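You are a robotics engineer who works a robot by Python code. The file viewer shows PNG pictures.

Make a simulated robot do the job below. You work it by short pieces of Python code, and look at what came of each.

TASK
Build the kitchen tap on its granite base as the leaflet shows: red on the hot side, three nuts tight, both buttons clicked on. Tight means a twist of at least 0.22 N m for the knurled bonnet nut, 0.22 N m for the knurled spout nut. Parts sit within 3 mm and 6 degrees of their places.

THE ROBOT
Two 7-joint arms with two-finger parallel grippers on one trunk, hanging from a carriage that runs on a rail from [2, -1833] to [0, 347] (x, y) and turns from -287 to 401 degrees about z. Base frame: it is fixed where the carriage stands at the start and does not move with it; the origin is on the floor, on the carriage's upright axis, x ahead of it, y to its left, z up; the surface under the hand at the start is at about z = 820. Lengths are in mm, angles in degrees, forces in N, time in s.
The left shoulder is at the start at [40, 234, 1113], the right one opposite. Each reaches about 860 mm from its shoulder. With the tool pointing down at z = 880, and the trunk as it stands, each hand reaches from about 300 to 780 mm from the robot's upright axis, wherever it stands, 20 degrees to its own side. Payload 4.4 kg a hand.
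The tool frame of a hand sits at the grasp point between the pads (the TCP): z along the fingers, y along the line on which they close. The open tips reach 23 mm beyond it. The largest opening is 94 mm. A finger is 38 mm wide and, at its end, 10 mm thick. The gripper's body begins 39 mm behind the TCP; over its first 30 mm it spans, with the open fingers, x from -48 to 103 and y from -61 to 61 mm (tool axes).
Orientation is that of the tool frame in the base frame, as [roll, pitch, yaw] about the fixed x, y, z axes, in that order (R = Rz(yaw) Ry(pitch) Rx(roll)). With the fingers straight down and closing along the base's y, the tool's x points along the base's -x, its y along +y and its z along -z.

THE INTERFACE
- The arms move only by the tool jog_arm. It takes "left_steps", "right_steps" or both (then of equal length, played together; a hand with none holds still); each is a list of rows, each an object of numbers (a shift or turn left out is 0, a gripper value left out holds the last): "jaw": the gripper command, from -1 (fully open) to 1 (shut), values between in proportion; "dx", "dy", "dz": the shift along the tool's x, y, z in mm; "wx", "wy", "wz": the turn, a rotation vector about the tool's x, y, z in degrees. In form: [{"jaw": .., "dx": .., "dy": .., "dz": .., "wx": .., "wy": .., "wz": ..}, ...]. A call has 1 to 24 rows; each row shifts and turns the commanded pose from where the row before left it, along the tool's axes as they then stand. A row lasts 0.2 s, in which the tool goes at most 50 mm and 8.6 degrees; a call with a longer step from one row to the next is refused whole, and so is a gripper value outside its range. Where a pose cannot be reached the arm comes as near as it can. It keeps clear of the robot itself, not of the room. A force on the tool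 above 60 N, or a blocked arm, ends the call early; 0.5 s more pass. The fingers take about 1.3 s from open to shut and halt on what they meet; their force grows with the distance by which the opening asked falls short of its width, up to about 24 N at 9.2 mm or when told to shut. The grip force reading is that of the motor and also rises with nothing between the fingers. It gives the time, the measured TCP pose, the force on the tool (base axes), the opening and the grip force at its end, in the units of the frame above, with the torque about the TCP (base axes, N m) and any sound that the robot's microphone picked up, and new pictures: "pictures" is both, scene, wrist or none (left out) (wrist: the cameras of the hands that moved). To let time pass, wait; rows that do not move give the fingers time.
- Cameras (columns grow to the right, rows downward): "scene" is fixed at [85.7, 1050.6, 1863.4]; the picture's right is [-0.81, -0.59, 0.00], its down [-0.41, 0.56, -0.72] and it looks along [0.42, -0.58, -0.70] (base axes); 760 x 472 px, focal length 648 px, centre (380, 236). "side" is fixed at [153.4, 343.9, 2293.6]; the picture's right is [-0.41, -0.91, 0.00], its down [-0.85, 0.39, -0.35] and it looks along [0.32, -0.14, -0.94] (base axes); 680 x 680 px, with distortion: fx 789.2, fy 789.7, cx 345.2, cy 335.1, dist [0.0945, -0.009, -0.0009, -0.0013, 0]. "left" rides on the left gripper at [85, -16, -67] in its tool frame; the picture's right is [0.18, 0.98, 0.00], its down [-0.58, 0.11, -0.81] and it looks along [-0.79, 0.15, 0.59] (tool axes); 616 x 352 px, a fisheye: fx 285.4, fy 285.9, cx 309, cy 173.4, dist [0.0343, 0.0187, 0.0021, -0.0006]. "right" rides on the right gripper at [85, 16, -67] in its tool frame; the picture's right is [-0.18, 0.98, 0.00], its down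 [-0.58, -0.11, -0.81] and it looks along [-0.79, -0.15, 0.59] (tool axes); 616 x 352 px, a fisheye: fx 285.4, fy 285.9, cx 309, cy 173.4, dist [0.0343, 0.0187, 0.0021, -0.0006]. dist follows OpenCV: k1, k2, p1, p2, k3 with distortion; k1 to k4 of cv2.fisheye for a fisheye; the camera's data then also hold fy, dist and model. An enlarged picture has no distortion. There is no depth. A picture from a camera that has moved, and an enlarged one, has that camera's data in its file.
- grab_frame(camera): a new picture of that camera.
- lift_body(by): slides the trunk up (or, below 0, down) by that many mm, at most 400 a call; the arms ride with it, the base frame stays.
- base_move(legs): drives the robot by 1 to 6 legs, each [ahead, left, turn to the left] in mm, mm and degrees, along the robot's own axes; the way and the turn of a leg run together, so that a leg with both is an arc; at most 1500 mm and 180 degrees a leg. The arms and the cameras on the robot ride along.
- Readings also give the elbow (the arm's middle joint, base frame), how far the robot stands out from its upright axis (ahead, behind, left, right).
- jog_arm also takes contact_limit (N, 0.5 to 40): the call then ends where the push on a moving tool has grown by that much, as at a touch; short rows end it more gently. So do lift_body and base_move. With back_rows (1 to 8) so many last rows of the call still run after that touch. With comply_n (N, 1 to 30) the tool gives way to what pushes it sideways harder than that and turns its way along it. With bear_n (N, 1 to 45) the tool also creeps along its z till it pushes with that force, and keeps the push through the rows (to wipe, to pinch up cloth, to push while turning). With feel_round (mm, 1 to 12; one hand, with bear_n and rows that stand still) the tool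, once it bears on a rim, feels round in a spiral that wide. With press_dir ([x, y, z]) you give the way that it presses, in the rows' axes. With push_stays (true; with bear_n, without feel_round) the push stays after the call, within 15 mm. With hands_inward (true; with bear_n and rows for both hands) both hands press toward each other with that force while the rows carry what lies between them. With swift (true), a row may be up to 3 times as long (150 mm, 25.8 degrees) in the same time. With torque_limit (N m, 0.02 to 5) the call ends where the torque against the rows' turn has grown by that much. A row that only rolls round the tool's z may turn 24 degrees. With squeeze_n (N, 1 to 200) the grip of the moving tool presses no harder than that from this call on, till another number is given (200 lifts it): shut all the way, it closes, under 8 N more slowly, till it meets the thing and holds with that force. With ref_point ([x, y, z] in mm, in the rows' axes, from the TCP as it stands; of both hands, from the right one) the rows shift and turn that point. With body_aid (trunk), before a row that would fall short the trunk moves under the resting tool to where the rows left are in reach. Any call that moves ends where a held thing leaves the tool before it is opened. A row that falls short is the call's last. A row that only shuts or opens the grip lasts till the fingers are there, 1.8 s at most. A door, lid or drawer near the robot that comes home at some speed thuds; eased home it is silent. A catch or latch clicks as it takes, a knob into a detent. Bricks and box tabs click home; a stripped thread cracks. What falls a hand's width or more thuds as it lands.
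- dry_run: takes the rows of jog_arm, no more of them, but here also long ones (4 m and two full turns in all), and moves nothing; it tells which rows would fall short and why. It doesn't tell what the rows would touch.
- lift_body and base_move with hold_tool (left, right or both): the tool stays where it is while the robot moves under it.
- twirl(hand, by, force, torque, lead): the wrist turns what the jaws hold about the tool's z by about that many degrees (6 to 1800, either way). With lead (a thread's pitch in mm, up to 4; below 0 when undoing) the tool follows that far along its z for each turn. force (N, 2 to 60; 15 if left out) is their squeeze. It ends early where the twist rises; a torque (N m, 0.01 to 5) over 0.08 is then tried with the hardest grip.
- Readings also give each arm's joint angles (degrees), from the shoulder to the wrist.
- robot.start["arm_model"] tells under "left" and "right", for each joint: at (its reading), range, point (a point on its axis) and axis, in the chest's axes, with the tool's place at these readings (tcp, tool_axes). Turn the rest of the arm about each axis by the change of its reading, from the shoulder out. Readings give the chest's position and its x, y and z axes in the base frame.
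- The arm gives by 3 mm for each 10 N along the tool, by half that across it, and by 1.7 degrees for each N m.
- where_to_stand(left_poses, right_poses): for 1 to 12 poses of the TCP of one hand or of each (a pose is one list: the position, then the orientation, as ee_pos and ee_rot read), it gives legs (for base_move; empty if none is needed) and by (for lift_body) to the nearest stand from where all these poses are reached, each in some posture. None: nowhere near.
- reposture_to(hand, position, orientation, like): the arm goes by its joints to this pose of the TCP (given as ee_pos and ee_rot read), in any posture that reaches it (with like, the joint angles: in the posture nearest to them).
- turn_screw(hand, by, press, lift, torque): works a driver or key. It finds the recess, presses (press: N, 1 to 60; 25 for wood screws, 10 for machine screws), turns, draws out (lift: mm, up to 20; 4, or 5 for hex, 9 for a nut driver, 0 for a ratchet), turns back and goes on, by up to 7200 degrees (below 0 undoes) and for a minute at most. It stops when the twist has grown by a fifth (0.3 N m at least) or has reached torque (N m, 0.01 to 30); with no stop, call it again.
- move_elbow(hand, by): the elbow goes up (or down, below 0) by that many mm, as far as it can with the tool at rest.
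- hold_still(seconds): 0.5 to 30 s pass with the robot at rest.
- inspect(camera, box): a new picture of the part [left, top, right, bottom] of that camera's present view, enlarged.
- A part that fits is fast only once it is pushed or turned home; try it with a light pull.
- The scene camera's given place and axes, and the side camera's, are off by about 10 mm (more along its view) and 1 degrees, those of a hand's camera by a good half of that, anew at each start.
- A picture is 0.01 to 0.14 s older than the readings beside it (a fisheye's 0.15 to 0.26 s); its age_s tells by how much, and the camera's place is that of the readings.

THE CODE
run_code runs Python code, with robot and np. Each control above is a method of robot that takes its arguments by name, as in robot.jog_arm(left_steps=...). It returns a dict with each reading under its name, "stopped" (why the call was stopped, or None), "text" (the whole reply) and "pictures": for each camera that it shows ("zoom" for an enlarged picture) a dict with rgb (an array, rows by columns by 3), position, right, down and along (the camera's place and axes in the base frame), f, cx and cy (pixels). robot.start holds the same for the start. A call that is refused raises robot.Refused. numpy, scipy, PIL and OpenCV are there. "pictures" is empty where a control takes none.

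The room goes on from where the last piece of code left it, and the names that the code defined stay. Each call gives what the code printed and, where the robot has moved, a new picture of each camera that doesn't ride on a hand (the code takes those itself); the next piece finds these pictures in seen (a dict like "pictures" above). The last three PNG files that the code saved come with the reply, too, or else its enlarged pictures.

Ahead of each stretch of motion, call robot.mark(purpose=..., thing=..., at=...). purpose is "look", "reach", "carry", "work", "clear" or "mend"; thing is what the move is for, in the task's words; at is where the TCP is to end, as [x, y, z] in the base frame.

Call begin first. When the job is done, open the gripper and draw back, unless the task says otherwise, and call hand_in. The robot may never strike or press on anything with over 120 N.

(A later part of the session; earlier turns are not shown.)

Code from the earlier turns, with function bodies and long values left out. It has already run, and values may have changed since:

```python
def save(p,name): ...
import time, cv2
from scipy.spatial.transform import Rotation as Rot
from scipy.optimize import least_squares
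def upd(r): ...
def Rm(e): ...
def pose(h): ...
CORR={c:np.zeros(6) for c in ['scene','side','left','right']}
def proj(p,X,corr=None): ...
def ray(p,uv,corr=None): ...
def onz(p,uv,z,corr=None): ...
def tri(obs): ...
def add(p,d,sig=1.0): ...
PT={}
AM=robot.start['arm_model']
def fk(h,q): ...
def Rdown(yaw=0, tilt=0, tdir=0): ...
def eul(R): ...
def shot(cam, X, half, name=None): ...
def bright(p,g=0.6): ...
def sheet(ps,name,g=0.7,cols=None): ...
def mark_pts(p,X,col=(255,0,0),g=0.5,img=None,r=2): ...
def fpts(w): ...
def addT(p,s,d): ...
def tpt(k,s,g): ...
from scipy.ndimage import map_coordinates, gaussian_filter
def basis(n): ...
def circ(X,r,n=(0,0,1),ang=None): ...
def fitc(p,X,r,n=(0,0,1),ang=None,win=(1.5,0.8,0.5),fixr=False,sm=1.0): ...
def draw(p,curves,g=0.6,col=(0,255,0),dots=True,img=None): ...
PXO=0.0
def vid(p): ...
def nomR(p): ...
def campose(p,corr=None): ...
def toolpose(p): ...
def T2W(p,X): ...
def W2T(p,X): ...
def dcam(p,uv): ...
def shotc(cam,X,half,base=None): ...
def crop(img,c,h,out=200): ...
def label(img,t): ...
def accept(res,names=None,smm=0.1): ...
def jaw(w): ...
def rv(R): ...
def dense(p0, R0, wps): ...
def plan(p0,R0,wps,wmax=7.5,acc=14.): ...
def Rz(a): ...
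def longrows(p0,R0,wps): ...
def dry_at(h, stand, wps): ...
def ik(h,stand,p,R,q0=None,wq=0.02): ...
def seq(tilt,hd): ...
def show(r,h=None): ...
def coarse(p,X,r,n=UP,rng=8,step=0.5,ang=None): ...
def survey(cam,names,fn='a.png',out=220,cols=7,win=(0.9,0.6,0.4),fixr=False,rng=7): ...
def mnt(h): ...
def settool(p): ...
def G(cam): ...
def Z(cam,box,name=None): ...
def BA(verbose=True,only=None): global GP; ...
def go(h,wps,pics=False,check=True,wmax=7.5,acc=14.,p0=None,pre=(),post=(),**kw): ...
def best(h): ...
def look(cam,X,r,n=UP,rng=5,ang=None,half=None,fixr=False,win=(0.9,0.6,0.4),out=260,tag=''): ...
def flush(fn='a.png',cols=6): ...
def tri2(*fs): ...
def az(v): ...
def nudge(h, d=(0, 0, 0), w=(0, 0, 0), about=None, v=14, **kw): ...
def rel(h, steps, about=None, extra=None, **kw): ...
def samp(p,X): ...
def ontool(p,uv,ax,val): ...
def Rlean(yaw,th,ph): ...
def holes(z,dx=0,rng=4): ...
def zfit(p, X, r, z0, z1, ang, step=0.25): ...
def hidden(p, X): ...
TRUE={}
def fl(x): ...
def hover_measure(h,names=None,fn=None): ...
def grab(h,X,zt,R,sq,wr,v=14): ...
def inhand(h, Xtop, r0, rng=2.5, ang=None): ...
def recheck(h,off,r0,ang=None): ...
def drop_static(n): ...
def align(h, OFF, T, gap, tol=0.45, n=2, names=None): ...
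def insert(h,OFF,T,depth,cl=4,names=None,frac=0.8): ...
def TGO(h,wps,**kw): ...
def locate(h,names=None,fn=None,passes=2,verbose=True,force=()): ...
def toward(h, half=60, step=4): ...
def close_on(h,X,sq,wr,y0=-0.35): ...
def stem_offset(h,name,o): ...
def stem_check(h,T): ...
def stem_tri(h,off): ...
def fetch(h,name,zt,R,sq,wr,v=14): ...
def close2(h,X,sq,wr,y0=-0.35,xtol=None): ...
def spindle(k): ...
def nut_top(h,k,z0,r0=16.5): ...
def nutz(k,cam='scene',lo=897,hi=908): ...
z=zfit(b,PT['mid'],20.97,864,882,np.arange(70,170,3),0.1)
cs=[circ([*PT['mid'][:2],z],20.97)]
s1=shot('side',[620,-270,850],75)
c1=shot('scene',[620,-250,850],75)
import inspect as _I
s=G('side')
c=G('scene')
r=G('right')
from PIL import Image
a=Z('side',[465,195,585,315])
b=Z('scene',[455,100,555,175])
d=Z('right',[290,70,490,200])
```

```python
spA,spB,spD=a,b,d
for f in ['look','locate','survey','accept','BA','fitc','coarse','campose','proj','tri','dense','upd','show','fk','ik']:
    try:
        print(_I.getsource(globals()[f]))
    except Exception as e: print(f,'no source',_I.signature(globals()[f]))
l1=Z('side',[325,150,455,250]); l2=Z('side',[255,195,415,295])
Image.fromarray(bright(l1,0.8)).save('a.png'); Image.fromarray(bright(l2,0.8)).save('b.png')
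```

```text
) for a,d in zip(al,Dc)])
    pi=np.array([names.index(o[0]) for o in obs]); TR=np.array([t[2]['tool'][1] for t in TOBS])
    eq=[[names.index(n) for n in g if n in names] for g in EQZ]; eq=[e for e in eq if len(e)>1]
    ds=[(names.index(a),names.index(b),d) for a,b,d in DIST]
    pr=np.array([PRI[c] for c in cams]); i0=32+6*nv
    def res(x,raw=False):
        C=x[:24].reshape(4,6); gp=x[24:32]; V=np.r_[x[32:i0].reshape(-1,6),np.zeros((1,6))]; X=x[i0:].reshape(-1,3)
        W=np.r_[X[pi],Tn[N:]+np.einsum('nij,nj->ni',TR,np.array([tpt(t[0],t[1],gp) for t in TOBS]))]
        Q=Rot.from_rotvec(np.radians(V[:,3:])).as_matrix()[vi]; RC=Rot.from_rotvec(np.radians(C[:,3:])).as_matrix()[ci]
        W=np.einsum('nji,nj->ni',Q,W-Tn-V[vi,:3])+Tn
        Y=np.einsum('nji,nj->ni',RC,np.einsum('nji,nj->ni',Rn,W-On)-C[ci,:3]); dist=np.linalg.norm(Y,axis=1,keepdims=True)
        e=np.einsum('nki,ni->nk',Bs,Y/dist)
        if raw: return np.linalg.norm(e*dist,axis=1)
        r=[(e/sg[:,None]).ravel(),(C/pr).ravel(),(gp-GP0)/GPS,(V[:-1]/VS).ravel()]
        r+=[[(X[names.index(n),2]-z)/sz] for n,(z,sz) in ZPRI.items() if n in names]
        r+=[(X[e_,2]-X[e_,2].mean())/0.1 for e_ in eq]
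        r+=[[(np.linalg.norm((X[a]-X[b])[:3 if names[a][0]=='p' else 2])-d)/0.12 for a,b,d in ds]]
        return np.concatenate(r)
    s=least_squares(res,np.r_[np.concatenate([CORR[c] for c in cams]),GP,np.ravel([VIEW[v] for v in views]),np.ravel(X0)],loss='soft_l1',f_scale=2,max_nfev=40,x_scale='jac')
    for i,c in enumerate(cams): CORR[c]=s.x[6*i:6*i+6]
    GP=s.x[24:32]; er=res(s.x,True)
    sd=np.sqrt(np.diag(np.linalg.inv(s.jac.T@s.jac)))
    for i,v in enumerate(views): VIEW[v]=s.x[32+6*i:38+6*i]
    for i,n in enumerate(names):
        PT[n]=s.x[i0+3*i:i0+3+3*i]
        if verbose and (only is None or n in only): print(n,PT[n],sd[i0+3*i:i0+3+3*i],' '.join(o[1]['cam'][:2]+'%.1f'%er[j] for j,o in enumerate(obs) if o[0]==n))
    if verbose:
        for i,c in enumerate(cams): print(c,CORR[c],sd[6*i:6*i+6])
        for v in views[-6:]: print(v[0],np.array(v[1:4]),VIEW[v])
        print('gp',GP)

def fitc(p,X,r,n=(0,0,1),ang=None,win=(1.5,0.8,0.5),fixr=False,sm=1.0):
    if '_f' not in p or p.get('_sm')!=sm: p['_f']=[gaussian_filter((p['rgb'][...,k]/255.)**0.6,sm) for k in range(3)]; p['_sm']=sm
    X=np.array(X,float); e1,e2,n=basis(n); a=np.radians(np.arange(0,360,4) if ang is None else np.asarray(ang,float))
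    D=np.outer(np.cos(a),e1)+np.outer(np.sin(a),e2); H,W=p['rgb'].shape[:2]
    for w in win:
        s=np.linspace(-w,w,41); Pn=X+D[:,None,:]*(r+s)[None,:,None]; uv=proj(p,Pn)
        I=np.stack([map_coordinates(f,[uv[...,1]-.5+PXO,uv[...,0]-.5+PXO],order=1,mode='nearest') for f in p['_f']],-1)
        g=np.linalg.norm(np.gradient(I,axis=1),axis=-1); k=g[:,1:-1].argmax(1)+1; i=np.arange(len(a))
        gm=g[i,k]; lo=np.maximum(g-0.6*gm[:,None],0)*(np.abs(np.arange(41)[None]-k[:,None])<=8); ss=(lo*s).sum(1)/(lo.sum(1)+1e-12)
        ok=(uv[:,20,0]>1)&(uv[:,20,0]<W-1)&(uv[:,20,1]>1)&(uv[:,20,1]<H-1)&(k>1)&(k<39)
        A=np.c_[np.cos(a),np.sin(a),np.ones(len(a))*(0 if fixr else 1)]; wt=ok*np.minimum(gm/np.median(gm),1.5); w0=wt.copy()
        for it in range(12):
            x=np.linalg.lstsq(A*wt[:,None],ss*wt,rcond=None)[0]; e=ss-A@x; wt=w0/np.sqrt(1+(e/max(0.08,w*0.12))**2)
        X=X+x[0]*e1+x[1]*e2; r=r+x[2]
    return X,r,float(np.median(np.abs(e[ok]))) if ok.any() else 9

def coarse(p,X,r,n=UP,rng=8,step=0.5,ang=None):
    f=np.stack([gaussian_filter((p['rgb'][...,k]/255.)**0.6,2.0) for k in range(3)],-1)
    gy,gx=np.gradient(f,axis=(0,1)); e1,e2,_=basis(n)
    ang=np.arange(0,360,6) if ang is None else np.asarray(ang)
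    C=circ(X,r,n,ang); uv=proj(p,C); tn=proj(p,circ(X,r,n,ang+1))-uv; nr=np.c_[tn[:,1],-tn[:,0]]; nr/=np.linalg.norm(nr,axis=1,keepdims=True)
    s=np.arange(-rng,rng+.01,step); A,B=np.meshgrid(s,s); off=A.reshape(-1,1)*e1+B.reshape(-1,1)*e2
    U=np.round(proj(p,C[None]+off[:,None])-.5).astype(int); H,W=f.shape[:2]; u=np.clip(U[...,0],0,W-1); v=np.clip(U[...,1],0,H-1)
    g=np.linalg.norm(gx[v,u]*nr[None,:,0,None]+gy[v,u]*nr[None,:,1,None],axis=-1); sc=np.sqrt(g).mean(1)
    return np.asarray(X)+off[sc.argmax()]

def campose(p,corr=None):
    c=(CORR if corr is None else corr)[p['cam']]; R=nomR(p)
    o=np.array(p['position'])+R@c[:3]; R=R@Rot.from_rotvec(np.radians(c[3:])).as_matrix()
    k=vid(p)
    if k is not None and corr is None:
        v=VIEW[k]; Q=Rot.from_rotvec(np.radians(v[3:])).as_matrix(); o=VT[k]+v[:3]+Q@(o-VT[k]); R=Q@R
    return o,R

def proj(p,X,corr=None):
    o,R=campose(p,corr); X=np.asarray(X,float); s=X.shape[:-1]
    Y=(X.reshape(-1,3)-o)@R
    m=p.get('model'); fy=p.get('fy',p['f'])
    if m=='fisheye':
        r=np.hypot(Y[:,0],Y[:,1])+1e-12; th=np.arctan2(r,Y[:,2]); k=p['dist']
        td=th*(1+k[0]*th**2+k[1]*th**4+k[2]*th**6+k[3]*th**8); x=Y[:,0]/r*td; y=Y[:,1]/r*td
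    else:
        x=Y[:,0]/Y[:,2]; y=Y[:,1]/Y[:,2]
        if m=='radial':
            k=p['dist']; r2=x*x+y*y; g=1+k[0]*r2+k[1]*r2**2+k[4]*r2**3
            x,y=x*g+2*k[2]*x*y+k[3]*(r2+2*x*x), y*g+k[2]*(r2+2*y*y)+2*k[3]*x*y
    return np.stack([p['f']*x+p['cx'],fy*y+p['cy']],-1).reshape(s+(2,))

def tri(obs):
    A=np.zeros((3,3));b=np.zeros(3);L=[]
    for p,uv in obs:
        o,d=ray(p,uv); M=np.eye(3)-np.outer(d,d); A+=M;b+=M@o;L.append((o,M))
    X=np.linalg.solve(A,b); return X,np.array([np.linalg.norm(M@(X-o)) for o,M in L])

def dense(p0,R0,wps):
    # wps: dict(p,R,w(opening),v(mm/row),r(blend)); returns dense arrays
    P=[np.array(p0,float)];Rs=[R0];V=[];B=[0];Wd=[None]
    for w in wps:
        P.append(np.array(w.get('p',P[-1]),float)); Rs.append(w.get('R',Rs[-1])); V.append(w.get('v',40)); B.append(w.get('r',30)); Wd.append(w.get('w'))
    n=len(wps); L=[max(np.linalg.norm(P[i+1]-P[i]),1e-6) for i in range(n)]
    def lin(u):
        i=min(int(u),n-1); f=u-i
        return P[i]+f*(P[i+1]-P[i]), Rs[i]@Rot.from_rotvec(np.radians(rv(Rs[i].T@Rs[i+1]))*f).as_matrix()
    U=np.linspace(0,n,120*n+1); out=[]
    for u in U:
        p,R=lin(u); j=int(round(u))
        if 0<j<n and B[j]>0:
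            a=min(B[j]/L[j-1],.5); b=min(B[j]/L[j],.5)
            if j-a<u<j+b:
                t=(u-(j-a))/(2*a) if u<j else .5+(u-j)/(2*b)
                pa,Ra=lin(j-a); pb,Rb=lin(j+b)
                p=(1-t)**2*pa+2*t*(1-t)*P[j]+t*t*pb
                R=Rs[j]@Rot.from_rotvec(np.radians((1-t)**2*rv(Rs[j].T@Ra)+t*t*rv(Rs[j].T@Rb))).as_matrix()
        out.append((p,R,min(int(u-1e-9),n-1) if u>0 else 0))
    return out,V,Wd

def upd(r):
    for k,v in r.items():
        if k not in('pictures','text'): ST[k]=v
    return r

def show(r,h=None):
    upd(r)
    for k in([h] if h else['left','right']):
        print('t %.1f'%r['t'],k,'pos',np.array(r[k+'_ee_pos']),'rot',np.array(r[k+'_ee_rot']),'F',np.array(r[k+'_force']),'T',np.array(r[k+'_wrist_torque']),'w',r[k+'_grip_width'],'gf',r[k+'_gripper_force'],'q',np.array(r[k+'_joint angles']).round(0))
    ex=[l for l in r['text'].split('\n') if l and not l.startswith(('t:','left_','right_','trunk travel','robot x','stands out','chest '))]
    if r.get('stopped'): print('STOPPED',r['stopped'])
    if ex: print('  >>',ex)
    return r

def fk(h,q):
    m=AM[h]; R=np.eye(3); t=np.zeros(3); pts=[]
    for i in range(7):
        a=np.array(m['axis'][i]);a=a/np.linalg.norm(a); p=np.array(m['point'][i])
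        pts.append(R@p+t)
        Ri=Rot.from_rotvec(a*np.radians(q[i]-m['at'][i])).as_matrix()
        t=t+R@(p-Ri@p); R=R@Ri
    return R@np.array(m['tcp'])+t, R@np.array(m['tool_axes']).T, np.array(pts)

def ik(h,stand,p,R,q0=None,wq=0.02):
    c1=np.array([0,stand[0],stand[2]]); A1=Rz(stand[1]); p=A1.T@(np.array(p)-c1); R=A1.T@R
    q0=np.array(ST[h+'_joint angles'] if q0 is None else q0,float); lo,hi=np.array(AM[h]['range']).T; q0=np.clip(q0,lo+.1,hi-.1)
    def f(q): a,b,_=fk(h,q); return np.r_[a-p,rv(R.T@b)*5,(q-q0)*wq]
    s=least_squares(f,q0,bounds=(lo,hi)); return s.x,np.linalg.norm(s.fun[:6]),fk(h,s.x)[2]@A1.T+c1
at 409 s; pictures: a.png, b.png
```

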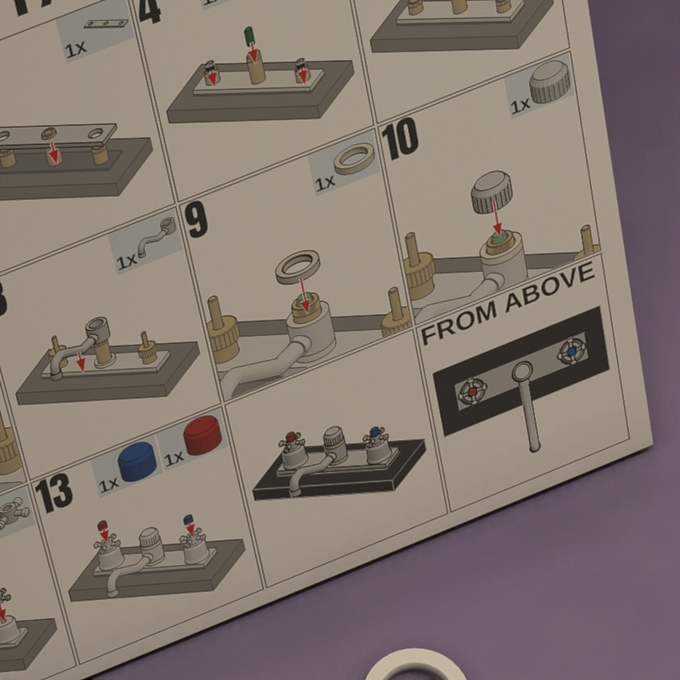

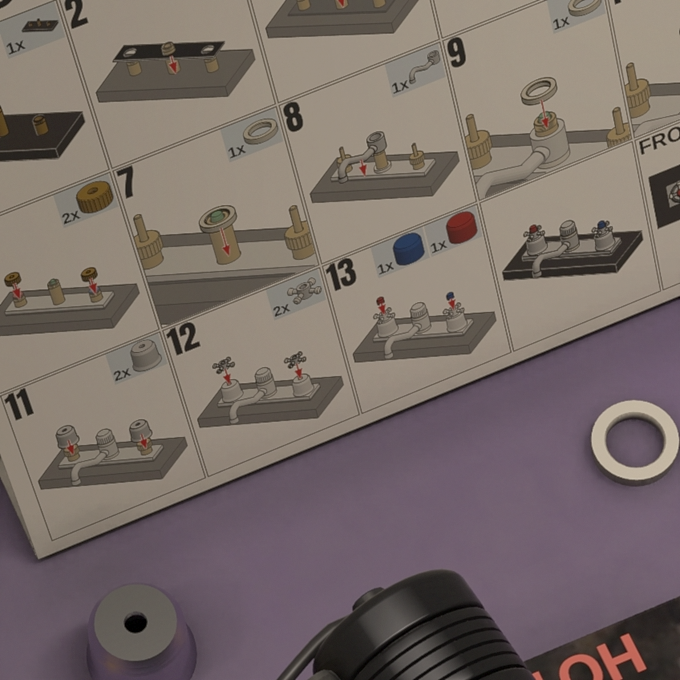

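```python
H0,e=tri([(spA,(548,400)),(spB,(484,222)),(spD,(126,304))]); print('top face',H0,e)
O0,e=tri([(spA,(85,350)),(spB,(152,290))]); print('outlet',O0,e)
K0,e=tri([(spA,(372,348)),(spB,(348,228)),(spD,(262,316))]); print('knee',K0,e)
C0,e=tri([(spA,(474,343)),(spB,(402,203)),(spD,(189,331))]); print('collar',C0,e)
N0,e=tri([(spB,(558,229)),(spD,(66,284))]); print('nut top',N0,e)
hs=[shot('side',H0+[15,0,5],42),shot('scene',H0+[15,0,5],42),shot('right',H0+[15,0,5],42)]
sheet(hs[:2],'a.png',0.6); sheet(hs[2:],'b.png',0.6)
```

```text
top face [ 610.15 -332.28  843.07] [0.86 0.86 0.58]
outlet [ 688.24 -183.86  860.95] [0.16 0.16]
knee [ 650.07 -281.44  853.01] [1.49 1.53 1.64]
collar [ 640.22 -316.23  849.06] [0.99 0.72 0.92]
nut top [ 581.8  -347.06  842.31] [0.03 0.03]
at 409 s; pictures: a.png, b.png
```

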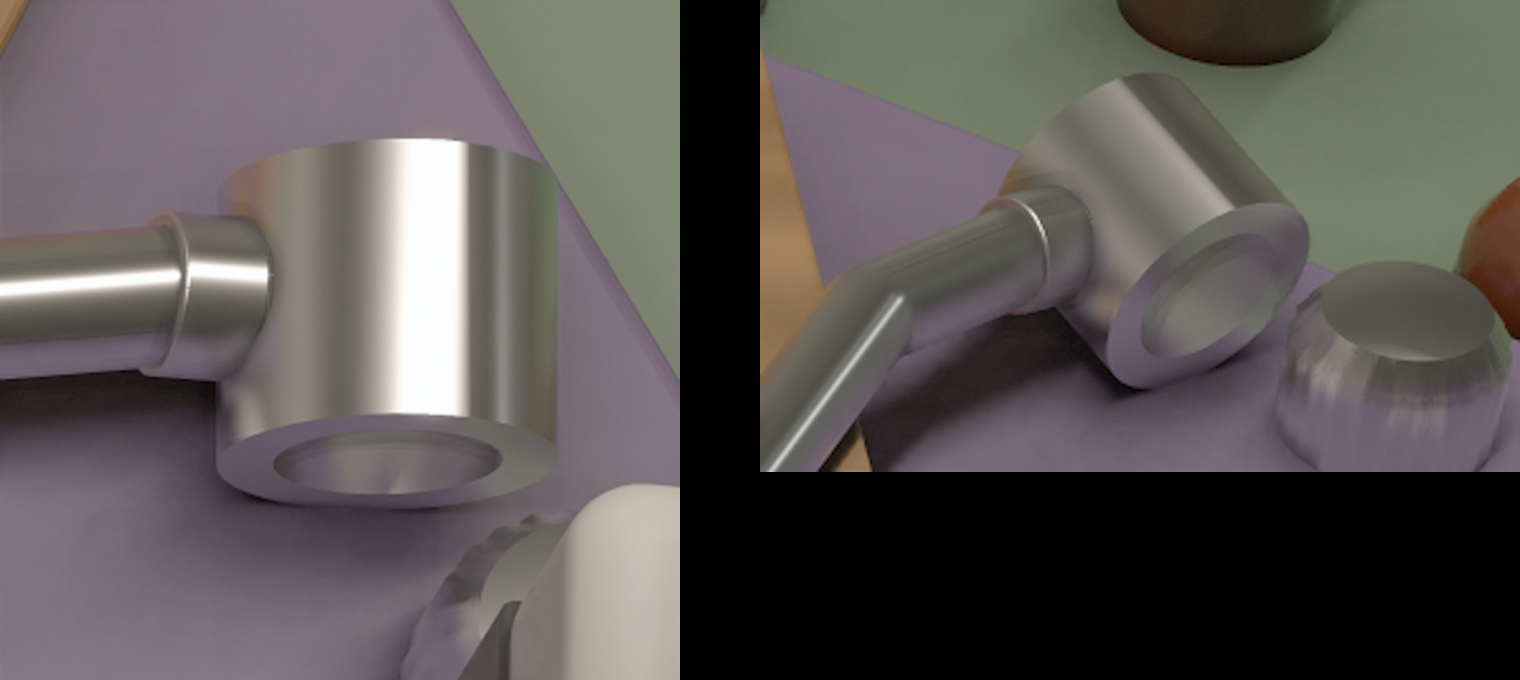

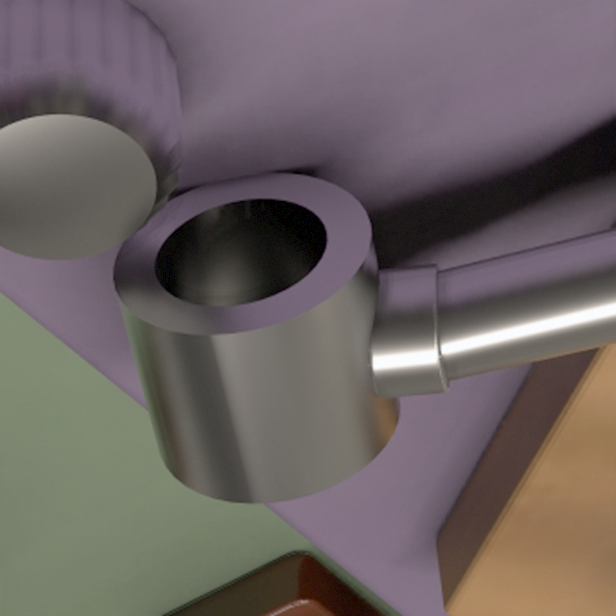

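```python
def dcirc(p,uv,X,r,n):
    c=proj(p,circ(X,r,n,np.arange(0,361,1.0))); out=[]
    for q in np.array(uv,float):
        d=np.linalg.norm(c-q,axis=1); i=min(max(d.argmin(),1),359); t=c[i+1]-c[i-1]; t/=np.linalg.norm(t); out.append(np.cross(t,q-c[i]))
    return np.array(out)
HO=[dict(o=[(216,463),(559,459),(390,414),(388,508)],i=[(273,464),(502,458),(390,431),(388,494)],b=[(400,138),(240,170),(530,157)]),
    dict(o=[(548,235),(510,202),(347,350),(385,389),(420,240),(490,340)],i=[],b=[(390,73),(330,90),(270,140)]),
    dict(o=[(114,275),(372,235),(280,172),(205,334),(170,200),(320,303)],i=[(155,268),(327,238),(262,198),(220,305)],b=[(255,503),(170,468),(399,418),(350,480)])]
def nvec(a,e): a,e=np.radians([a,e]); return np.array([np.cos(a)*np.cos(e),np.sin(a)*np.cos(e),np.sin(e)])
def res(x):
    X=x[:3]; n=nvec(x[3],x[4]); r=[]
    for k,(p,o) in enumerate(zip(hs,HO)):
        dX=x[8:11] if k==2 else 0
        r+=[dcirc(p,o['o'],X+dX,x[5],n),dcirc(p,o['b'],X+dX-n*x[7],x[5],n)]
        if o['i']: r.append(dcirc(p,o['i'],X+dX,x[6],n))
    r.append(x[8:11]/1.0)
    return np.concatenate(r)
s=least_squares(res,np.r_[H0,155,-5,21,14,38,0,0,0],diff_step=1e-4); print(s.x,np.abs(s.fun).max(),np.sqrt(np.mean(s.fun**2)))
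HT=s.x[:3]; HN=nvec(s.x[3],s.x[4]); HR,HI,HL=s.x[5:8]; HD=s.x[8:11]
ims=[draw(p,[circ(HT+(HD if k==2 else 0),HR,HN),circ(HT+(HD if k==2 else 0),HI,HN),circ(HT-HN*HL+(HD if k==2 else 0),HR,HN)]) for k,p in enumerate(hs)]
sheet(ims[:2],'a.png',1); sheet(ims[2:],'b.png',1)
os_=[shot('side',O0+[-15,0,0],42),shot('scene',O0+[-15,0,0],42)]; sheet(os_,'d.png',0.6)
print('hub centre',HT-HN*HL/2,'n',HN)
```

```text
[ 610.85 -332.36  841.51  153.39   -8.87   20.95   13.98   36.08    0.74   -1.21    0.99] 2.0481267725654813 0.8065093622630755
hub centre [ 626.79 -340.34  844.29] n [-0.88  0.44 -0.15]
at 409 s; pictures: a.png, b.png, d.png
```

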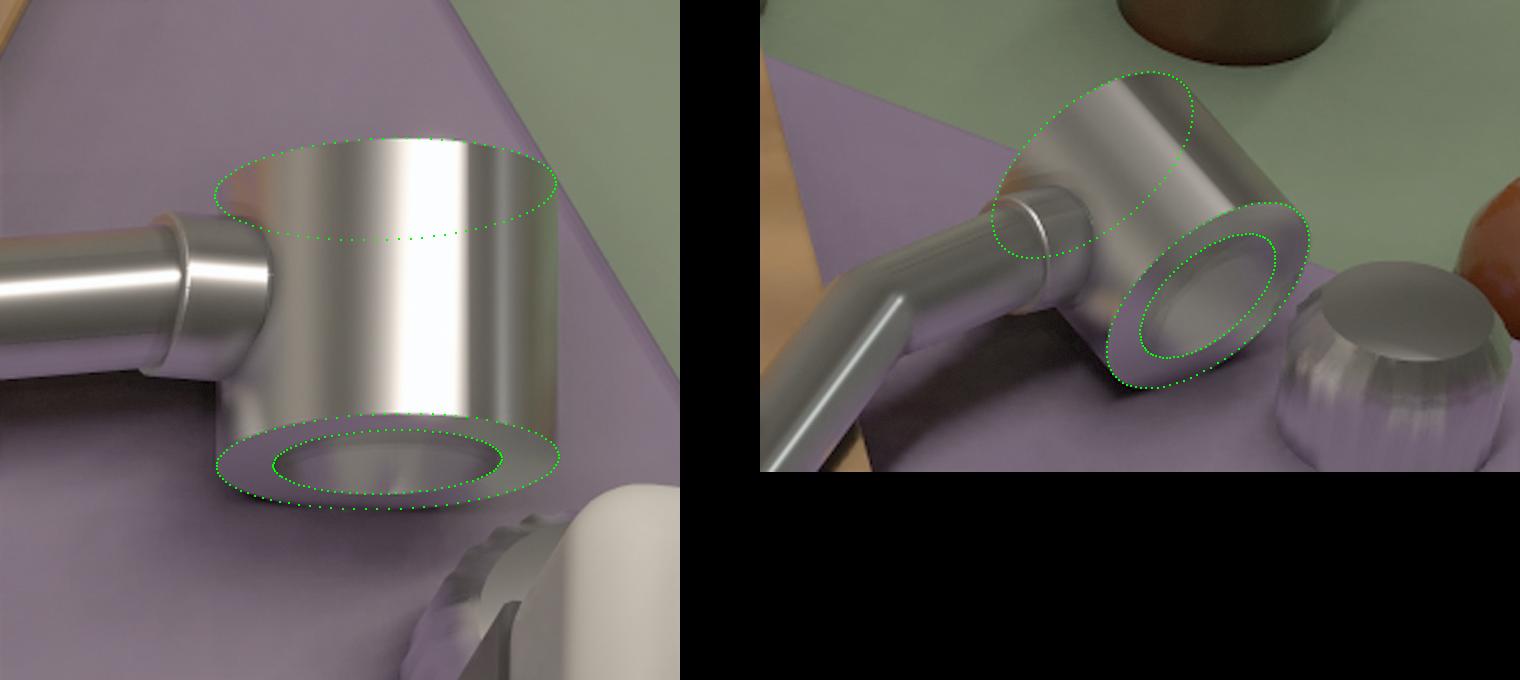

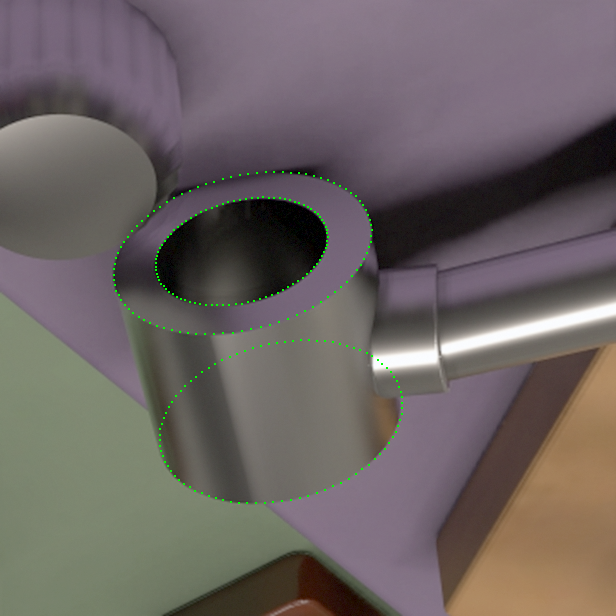

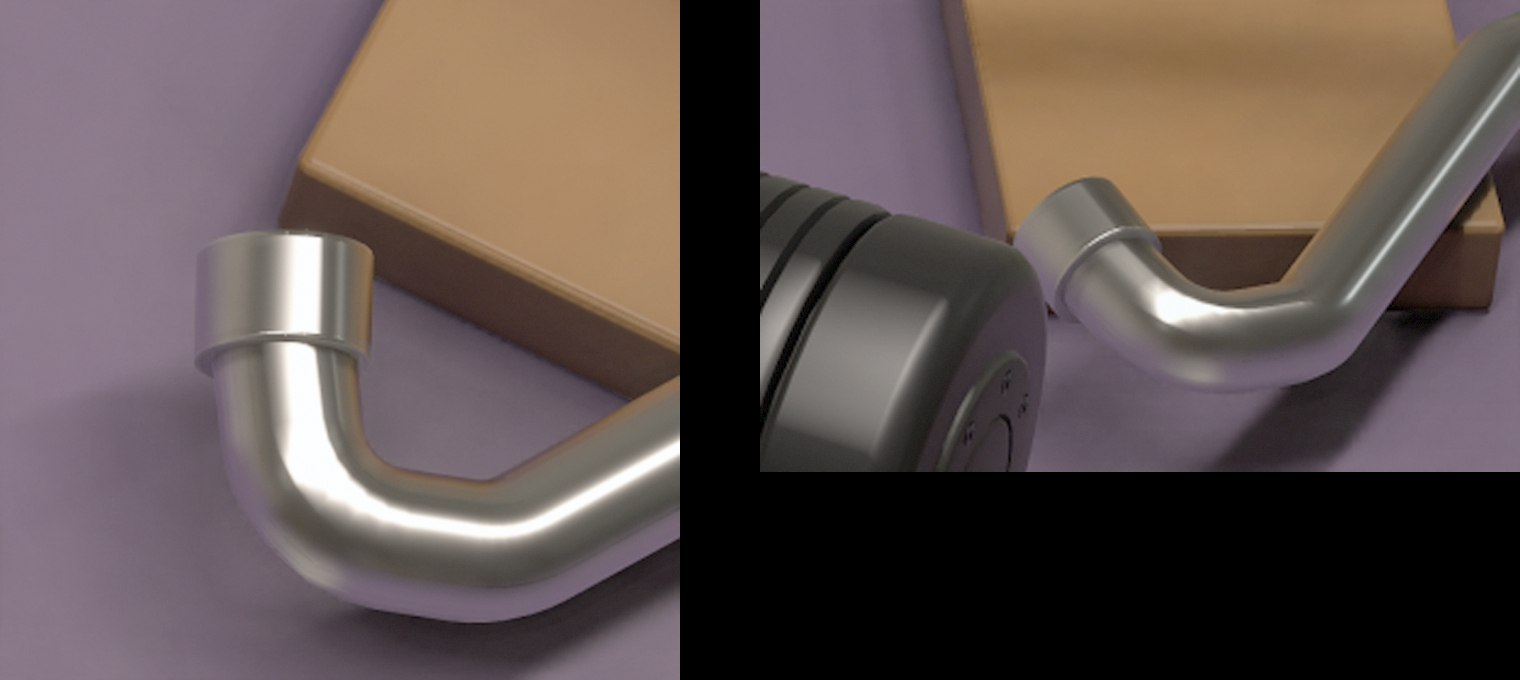

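```python
A0,e=tri([(os_[0],(284,362)),(os_[1],(348,273))]); print('aerator top',A0,e)
HC=HT-HN*HL/2
ex=A0-HC; ex-=HN*(ex@HN); ex/=np.linalg.norm(ex); SR=np.c_[ex,np.cross(HN,ex),HN]; print(SR)
print('aer',SR.T@(A0-HC),'knee',SR.T@(K0-HC),'collar',SR.T@(C0-HC))
# tube centre line from the side picture, in the spout's plane
def onplane(p,uv,X,n):
    o,d=ray(p,uv); return o+d*((X-o)@n)/(d@n)
for uv in [(474,343),(420,346),(374,349),(320,378),(260,411),(200,444),(165,461),(120,457),(92,435),(86,395),(85,357)]:
    X=onplane(spA,uv,HC,SR[:,1]); print(uv,(SR.T@(X-HC)).round(1),X.round(1))
# board corners
B=[tri([(spA,a_),(spB,b_)]) for a_,b_ in [((254,28),(91,113)),((474,130),(294,110)),((310,428),(340,297)),((91,324),(116,300))]]
for x in B: print('board',x)
print('board foot',tri([(spA,(306,452)),(spB,(336,333))]))
print('peg',tri([(spA,(337,115)),(spB,(211,95))]))
m=shot('side',HC+SR@[85,0,12],60); m2=shot('scene',HC+SR@[85,0,12],50); sheet([m,m2],'a.png',0.6)
```

```text
aerator top [ 674.6  -177.26  856.61] [0.14 0.14]
[[ 0.43  0.18 -0.88]
 [ 0.9   0.02  0.44]
 [ 0.1  -0.98 -0.15]]
aer [168.07  -0.    28.03] knee [63.72 -3.11  4.16] collar [27.89 -1.74 -1.93]
(474, 343) [27.1 -0.  -1.5] [ 639.8 -316.8  847.2]
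(420, 346) [46.8  0.   1.1] [ 646.  -297.9  848.8]
(374, 349) [63.5 -0.   3.4] [ 651.2 -281.9  850.1]
(320, 378) [83.1  0.  15.6] [ 648.9 -258.9  850.1]
(260, 411) [104.8   0.   29.4] [ 646.1 -233.4  850.1]
(200, 444) [126.4   0.   43.1] [ 643.3 -208.   850.2]
(165, 461) [138.9   0.   50.2] [ 642.4 -193.6  850.3]
(120, 457) [155.    0.   49.9] [ 649.6 -179.3  851.9]
(92, 435) [165.2   0.   42.6] [ 660.5 -173.4  854.1]
(86, 395) [167.5   0.   28.1] [ 674.3 -177.7  856.5]
(85, 357) [168.   -0.   14.2] [ 686.8 -183.4  858.7]
board (array([ 789.06, -309.31,  838.28]), array([0.4, 0.4]))
board (array([ 717.3 , -361.75,  840.47]), array([0.35, 0.35]))
board (array([ 634.89, -249.91,  841.81]), array([0.93, 0.93]))
board (array([ 708.65, -199.2 ,  836.31]), array([2.66, 2.66]))
board foot (array([ 634.37, -252.24,  821.67]), array([0.34, 0.34]))
peg (array([ 729.92, -303.57,  874.3 ]), array([0.24, 0.24]))
at 409 s; pictures: a.png
```

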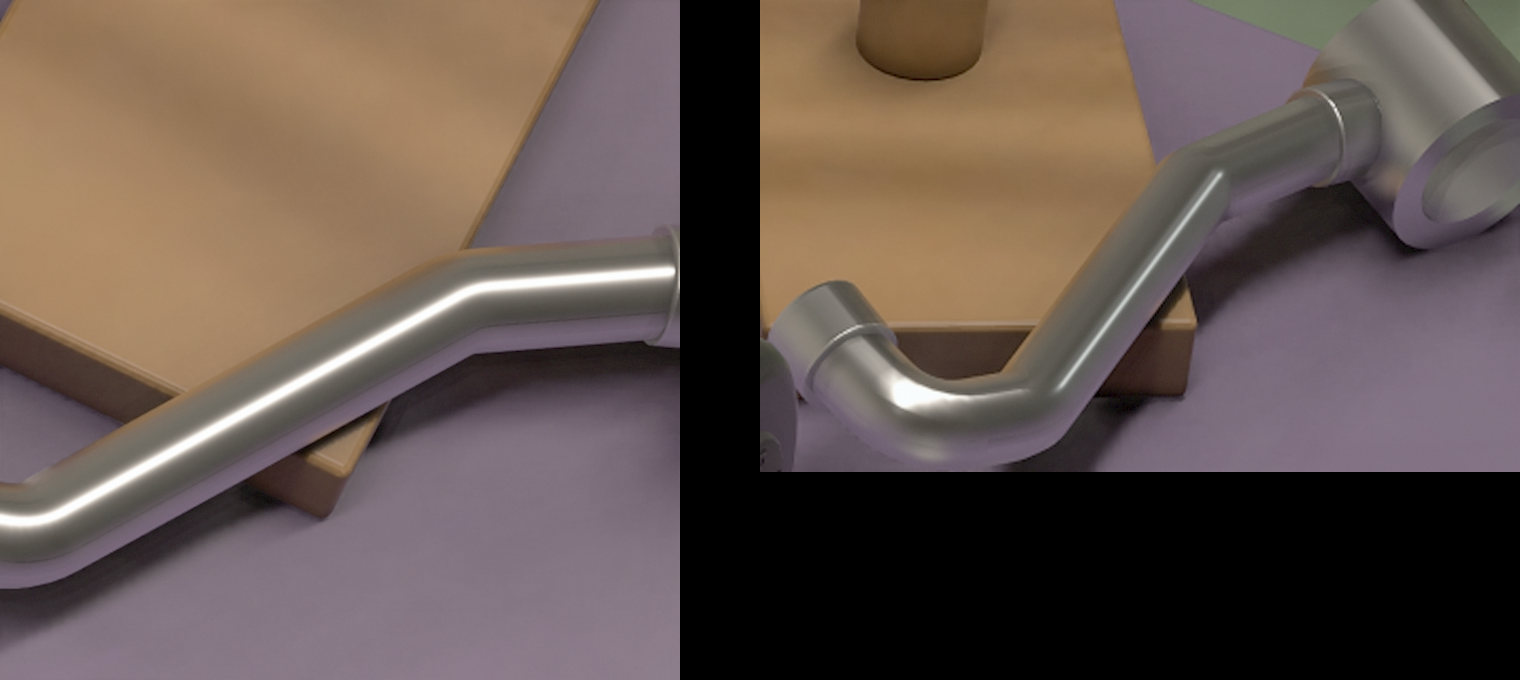

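```python
t,R=best('right'); print(t,eul(R))
p1=shot('scene',t+[0,0,50],110); p2=shot('side',t+[0,0,40],125)
def box(x,y,z):
    P=np.array([[a,b,c] for a in x for b in y for c in z]); E=[(i,j) for i in range(8) for j in range(i) if bin(i^j).count('1')==1]
    return [np.linspace(P[i],P[j],12) for i,j in E]
HB=box((-25.5,25.5),(-47.5,47.5),(-69,-39))+box((-19,19),(47,57),(-23,23))+box((-19,19),(-57,-47),(-23,23))
sheet([p1,p2],'a.png',0.5)
sheet([draw(p,[t+c@R.T for c in HB],g=0.5) for p in (p1,p2)],'b.png',1)
print(AM['right']['range'])
```

```text
[ 465.55 -245.15 1037.24] [np.float64(179.97622866514945), np.float64(0.028754722096527328), np.float64(149.59682205761695)]
[[-66.0, 170.0], [-23.0, 147.0], [-147.0, 147.0], [2.0, 144.0], [-164.0, 164.0], [-115.0, 115.0], [-172.0, 172.0]]
at 409 s; pictures: a.png, b.png
```

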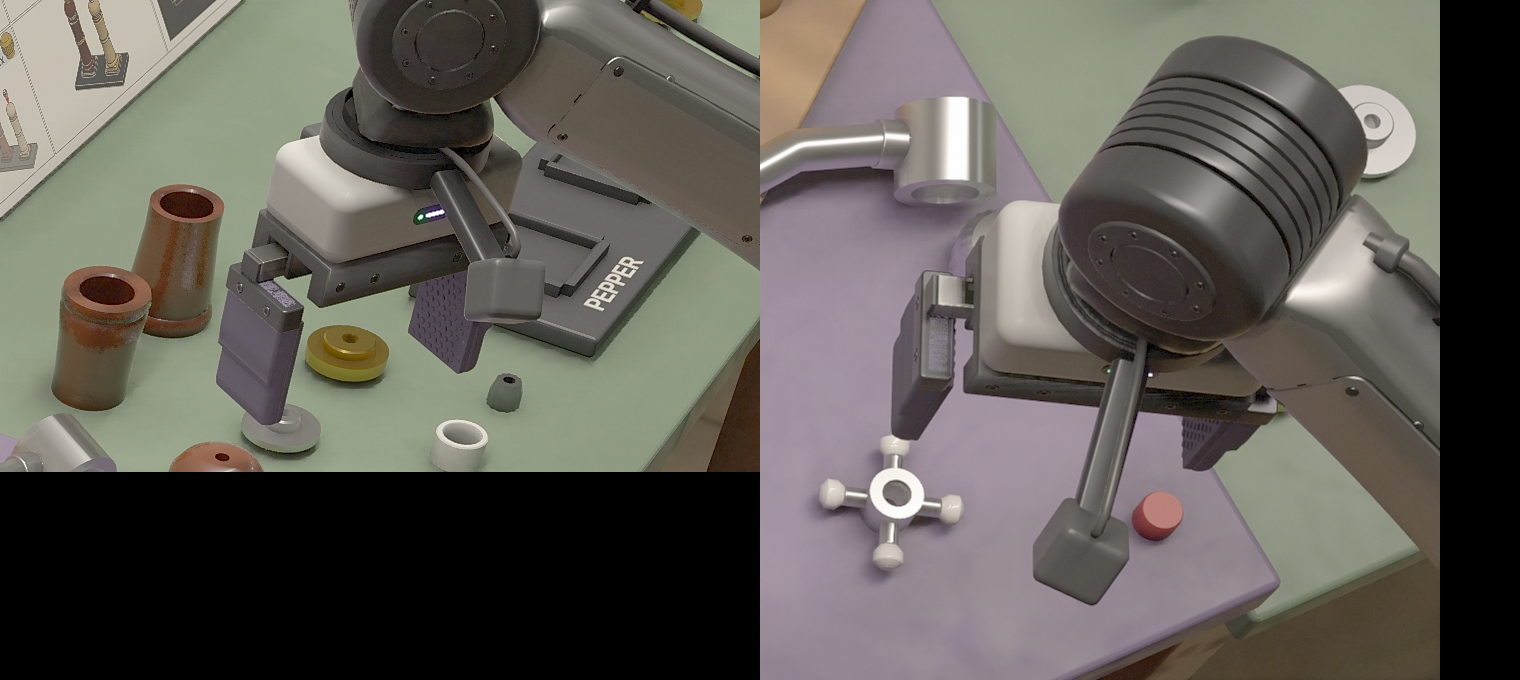

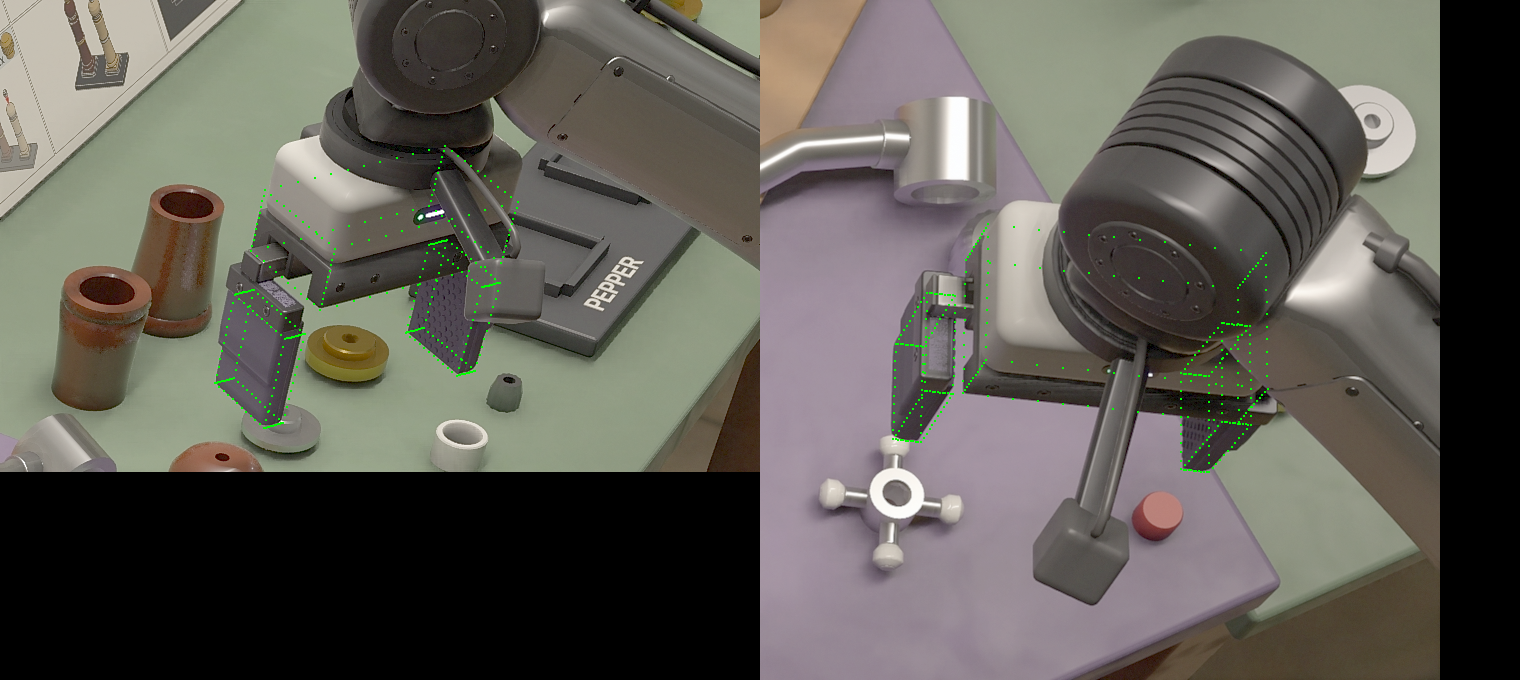

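```python
SH=dict(z0=-4.8,kx=63.5,kz=3.4,bx=139.,bz=50.2,rt=8.9,rc=10.2,sc=28.5,ax=168.,at=28.,ab=14.,ra=11.,Rh=21.,Ri=14.,L=36.)
def prims(S):
    P0_=np.array([0,0,S['z0']]); K=np.array([S['kx'],0,S['kz']]); B=np.array([S['bx'],0,S['bz']]); u=(K-P0_)/np.linalg.norm(K-P0_); t=(B-K)/np.linalg.norm(B-K); z=np.array([0,0,1.]); L=S['L']/2
    return [('cyl',-z*L,z*L,S['Rh'],8),('rim',z*L,S['Rh'],z,48),('rim',-z*L,S['Rh'],-z,48),('face',z*L,S['Ri'],z,36),('face',-z*L,S['Ri'],-z,36),
            ('cyl',P0_+u*22,P0_+u*(S['sc']-1),S['rc'],3),('cyl',P0_+u*(S['sc']+3),K-u*5,S['rt'],10),('cyl',K+t*5,B-t*5,S['rt'],24),
            ('cyl',np.array([S['ax'],0,S['ab']]),np.array([S['ax'],0,S['at']]),S['ra'],5),('rim',np.array([S['ax'],0,S['ab']]),S['ra'],-z,20),('rimx',np.array([S['ax'],0,S['at']]),S['ra'],z,20)]
def solids(S):
    P0_=np.array([0,0,S['z0']]); K=np.array([S['kx'],0,S['kz']]); B=np.array([S['bx'],0,S['bz']]); u=(K-P0_)/np.linalg.norm(K-P0_); z=np.array([0,0,1.]); L=S['L']/2
    pts=[B,np.array([S['ax']-13,0,S['bz']]),np.array([S['ax']-3,0,S['bz']-8]),np.array([S['ax'],0,S['at']+4]),np.array([S['ax'],0,S['at']])]
    return [(-z*L,z*L,S['Rh']),(P0_+u*15,P0_+u*S['sc'],S['rc']),(P0_+u*15,K+u*2,S['rt']),(K,B,S['rt']),(np.array([S['ax'],0,S['ab']]),np.array([S['ax'],0,S['at']]),S['ra'])]+[(a,b,S['rt']) for a,b in zip(pts[:-1],pts[1:])]
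def sd_cyl(P,A,B,r):
    d=B-A; L=np.linalg.norm(d); d=d/L; s=(P-A)@d; q=np.linalg.norm(P-A-s[...,None]*d,axis=-1)-r; h=np.abs(s-L/2)-L/2
    return np.minimum(np.maximum(q,h),0)+np.hypot(np.maximum(q,0),np.maximum(h,0))
def sd_box(P,lo,hi):
    lo=np.array(lo,float);hi=np.array(hi,float); q=np.abs(P-(lo+hi)/2)-(hi-lo)/2; return np.linalg.norm(np.maximum(q,0),axis=-1)+np.minimum(q.max(-1),0)
def cont(o,S):
    # o: camera centre in the part's frame -> points, tangents, keep
    Pn=[];Tn=[];K=[]
    for pr in prims(S):
        if pr[0]=='cyl':
            _,A,B,r,n=pr; d=(B-A)/np.linalg.norm(B-A); v=o-A; v=v-d*(v@d); D=np.linalg.norm(v); v/=D; w=np.cross(d,v); c=r/D
            for sg in(1,-1):
                for f in (np.arange(n)+.5)/n: Pn.append(A+f*(B-A)+r*(c*v+sg*np.sqrt(1-c*c)*w)); Tn.append(d); K.append(True)
        else:
            ty,X,r,nn,n=pr
            for a in np.arange(n)*2*np.pi/n:
                e=np.array([np.cos(a),np.sin(a),0]); q=X+r*e; v=(o-q)/np.linalg.norm(o-q); Pn.append(q); Tn.append(np.array([-e[1],e[0],0]))
                K.append((v@nn>0.15) if ty=='face' else ((v@nn>0.05)!=(v@e>0.05) if ty=='rimx' else (v@nn>0.05 or v@e>0.05)))
    return np.array(Pn),np.array(Tn),np.array(K)
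def visible(o,P,S,occ=None):
    v=o-P; v/=np.linalg.norm(v,axis=1,keepdims=True); s=np.r_[np.arange(0.5,12,1.),np.arange(12,260,2.5)]; Q=P[:,None]+v[:,None]*s[None,:,None]; ok=np.ones(len(P),bool)
    for A,B,r in solids(S): ok&=sd_cyl(Q,A,B,r).min(1)>-0.35
    if occ is not None: ok&=occ(Q).min(1)>0.5
    return ok
def edges(p,X,R,S,w,occ=None):
    o=R.T@(campose(p)[0]-X); P,T,K=cont(o,S); K&=visible(o,P,S,None if occ is None else (lambda Q:occ(X+Q@R.T)))
    W=X+P@R.T; uv=proj(p,W); t=proj(p,W+0.3*T@R.T)-uv; K&=np.linalg.norm(t,axis=1)>1e-3; t/=np.linalg.norm(t,axis=1,keepdims=True)+1e-12; nr=np.c_[t[:,1],-t[:,0]]
    pxmm=np.linalg.norm(proj(p,W+campose(p)[1][:,0])-uv,axis=1); H,Wd=p['rgb'].shape[:2]; K&=(uv[:,0]>4)&(uv[:,0]<Wd-4)&(uv[:,1]>4)&(uv[:,1]<H-4)
    if '_f' not in p or p.get('_sm')!=1.0: p['_f']=[gaussian_filter((p['rgb'][...,k]/255.)**0.6,1.0) for k in range(3)]; p['_sm']=1.0
    s=np.linspace(-w,w,41); I=0
    for dt in(-0.6,-0.3,0,0.3,0.6):
        U=uv[:,None]+(nr[:,None]*s[None,:,None]+t[:,None]*dt)*pxmm[:,None,None]
        I=I+np.stack([map_coordinates(f,[U[...,1]-.5+PXO,U[...,0]-.5+PXO],order=1,mode='nearest') for f in p['_f']],-1)/5
    g=np.linalg.norm(np.gradient(I,axis=1),axis=-1); k=(g*np.exp(-(s/w)**2*0.7))[:,1:-1].argmax(1)+1; i=np.arange(len(P)); gm=g[i,k]
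    lo=np.maximum(g-0.6*gm[:,None],0)*(np.abs(np.arange(41)[None]-k[:,None])<=6); ss=(lo*s).sum(1)/(lo.sum(1)+1e-12); K&=(k>1)&(k<39)
    return dict(p=p,K=K,uv=uv+nr*(ss*pxmm)[:,None],nr=nr,pxmm=pxmm,wt=np.minimum(gm/(np.median(gm[K])+1e-9),1.3) if K.any() else gm)
def fitsp(ps,X,R,S,free=(),wins=(2,1.2,0.8,0.6),occ=None,shift=None,verbose=True):
    # shift: {cam: sigma} lets that camera's picture be off by a translation
    S=dict(S); shift=shift or {}; cs=list(shift); D={c:np.zeros(3) for c in cs}
    for w in wins:
        E=[edges(p,X+D.get(p['cam'],0),R,S,w,occ) for p in ps]
        def un(x):
            S1=dict(S); S1.update({k:S[k]+x[6+i] for i,k in enumerate(free)}); j=6+len(free)
            return X+x[:3],Rot.from_rotvec(np.radians(x[3:6])).as_matrix()@R,S1,{c:D[c]+x[j+3*i:j+3*i+3] for i,c in enumerate(cs)}
        def res(x):
            X1,R1,S1,D1=un(x); r=[]
            for e in E:
                p=e['p']; Xc=X1+D1.get(p['cam'],0); P=cont(R1.T@(campose(p)[0]-Xc),S1)[0]; r.append((((proj(p,Xc+P@R1.T)-e['uv'])*e['nr']).sum(1)/e['pxmm']*e['wt'])[e['K']]/0.12)
            r+=[D1[c]/shift[c] for c in cs]+[x[6:6+len(free)]/3,x[:6]/10]
            return np.concatenate(r)
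        s=least_squares(res,np.zeros(6+len(free)+3*len(cs)),loss='cauchy',f_scale=max(1,w*1.5),diff_step=None,max_nfev=12); X,R,S,D=un(s.x)
    sd=np.sqrt(np.diag(np.linalg.inv(s.jac.T@s.jac)))
    if verbose: print('spout',X,'sd',sd[:6],'med',round(np.median(np.abs(s.fun))*0.12,3),'n',[int(e['K'].sum()) for e in E],D,{k:round(S[k],2) for k in free})
    ims=[]
    for e in E:
        p=e['p']; Xc=X+D.get(p['cam'],0); P=cont(R.T@(campose(p)[0]-Xc),S)[0]; ims.append(draw(p,[(Xc+P@R.T)[e['K']]],g=0.55))
    return X,R,S,D,ims
def sp_pics(X,R,cams=('side','scene'),at=((10,0,0),(85,0,15),(150,0,35))):
    out=[]
    for c in cams:
        for a in at:
            p=shotc(c,X+R@np.array(a,float),48)
            if p is not None: out.append(p)
    return out
ps=sp_pics(HC,SR); ps+=[shotc('right',HC+SR@[25,0,0],55)]
SX,SRot,SH2,D,ims=fitsp(ps,HC,SR,SH,free=('z0','kz','bz','rt','rc','ax','at','ab','ra','Rh','Ri','L'),shift={'right':1.5})
print(SRot)
sheet([cv2.resize(i,None,fx=.8,fy=.8,interpolation=cv2.INTER_AREA) for i in ims[:3]],'a.png',1); sheet([cv2.resize(i,None,fx=.8,fy=.8,interpolation=cv2.INTER_AREA) for i in ims[3:6]],'b.png',1); sheet(ims[6:],'d.png',1)
```

```text
spout [ 626.72 -340.39  844.31] sd [0.02 0.04 0.04 0.03 0.05 0.05] med 0.033 n [144, 62, 46, 175, 164, 80, 152] {'right': array([ 1.13, -1.55,  0.73])} {'z0': np.float64(-5.31), 'kz': np.float64(3.1), 'bz': np.float64(51.28), 'rt': np.float64(8.9), 'rc': np.float64(10.52), 'ax': np.float64(167.83), 'at': np.float64(28.86), 'ab': np.float64(14.83), 'ra': np.float64(10.94), 'Rh': np.float64(20.96), 'Ri': np.float64(13.99), 'L': np.float64(35.97)}
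[[ 0.44  0.18 -0.88]
 [ 0.89  0.02  0.45]
 [ 0.09 -0.98 -0.15]]
at 409 s; pictures: a.png, b.png, d.png
```

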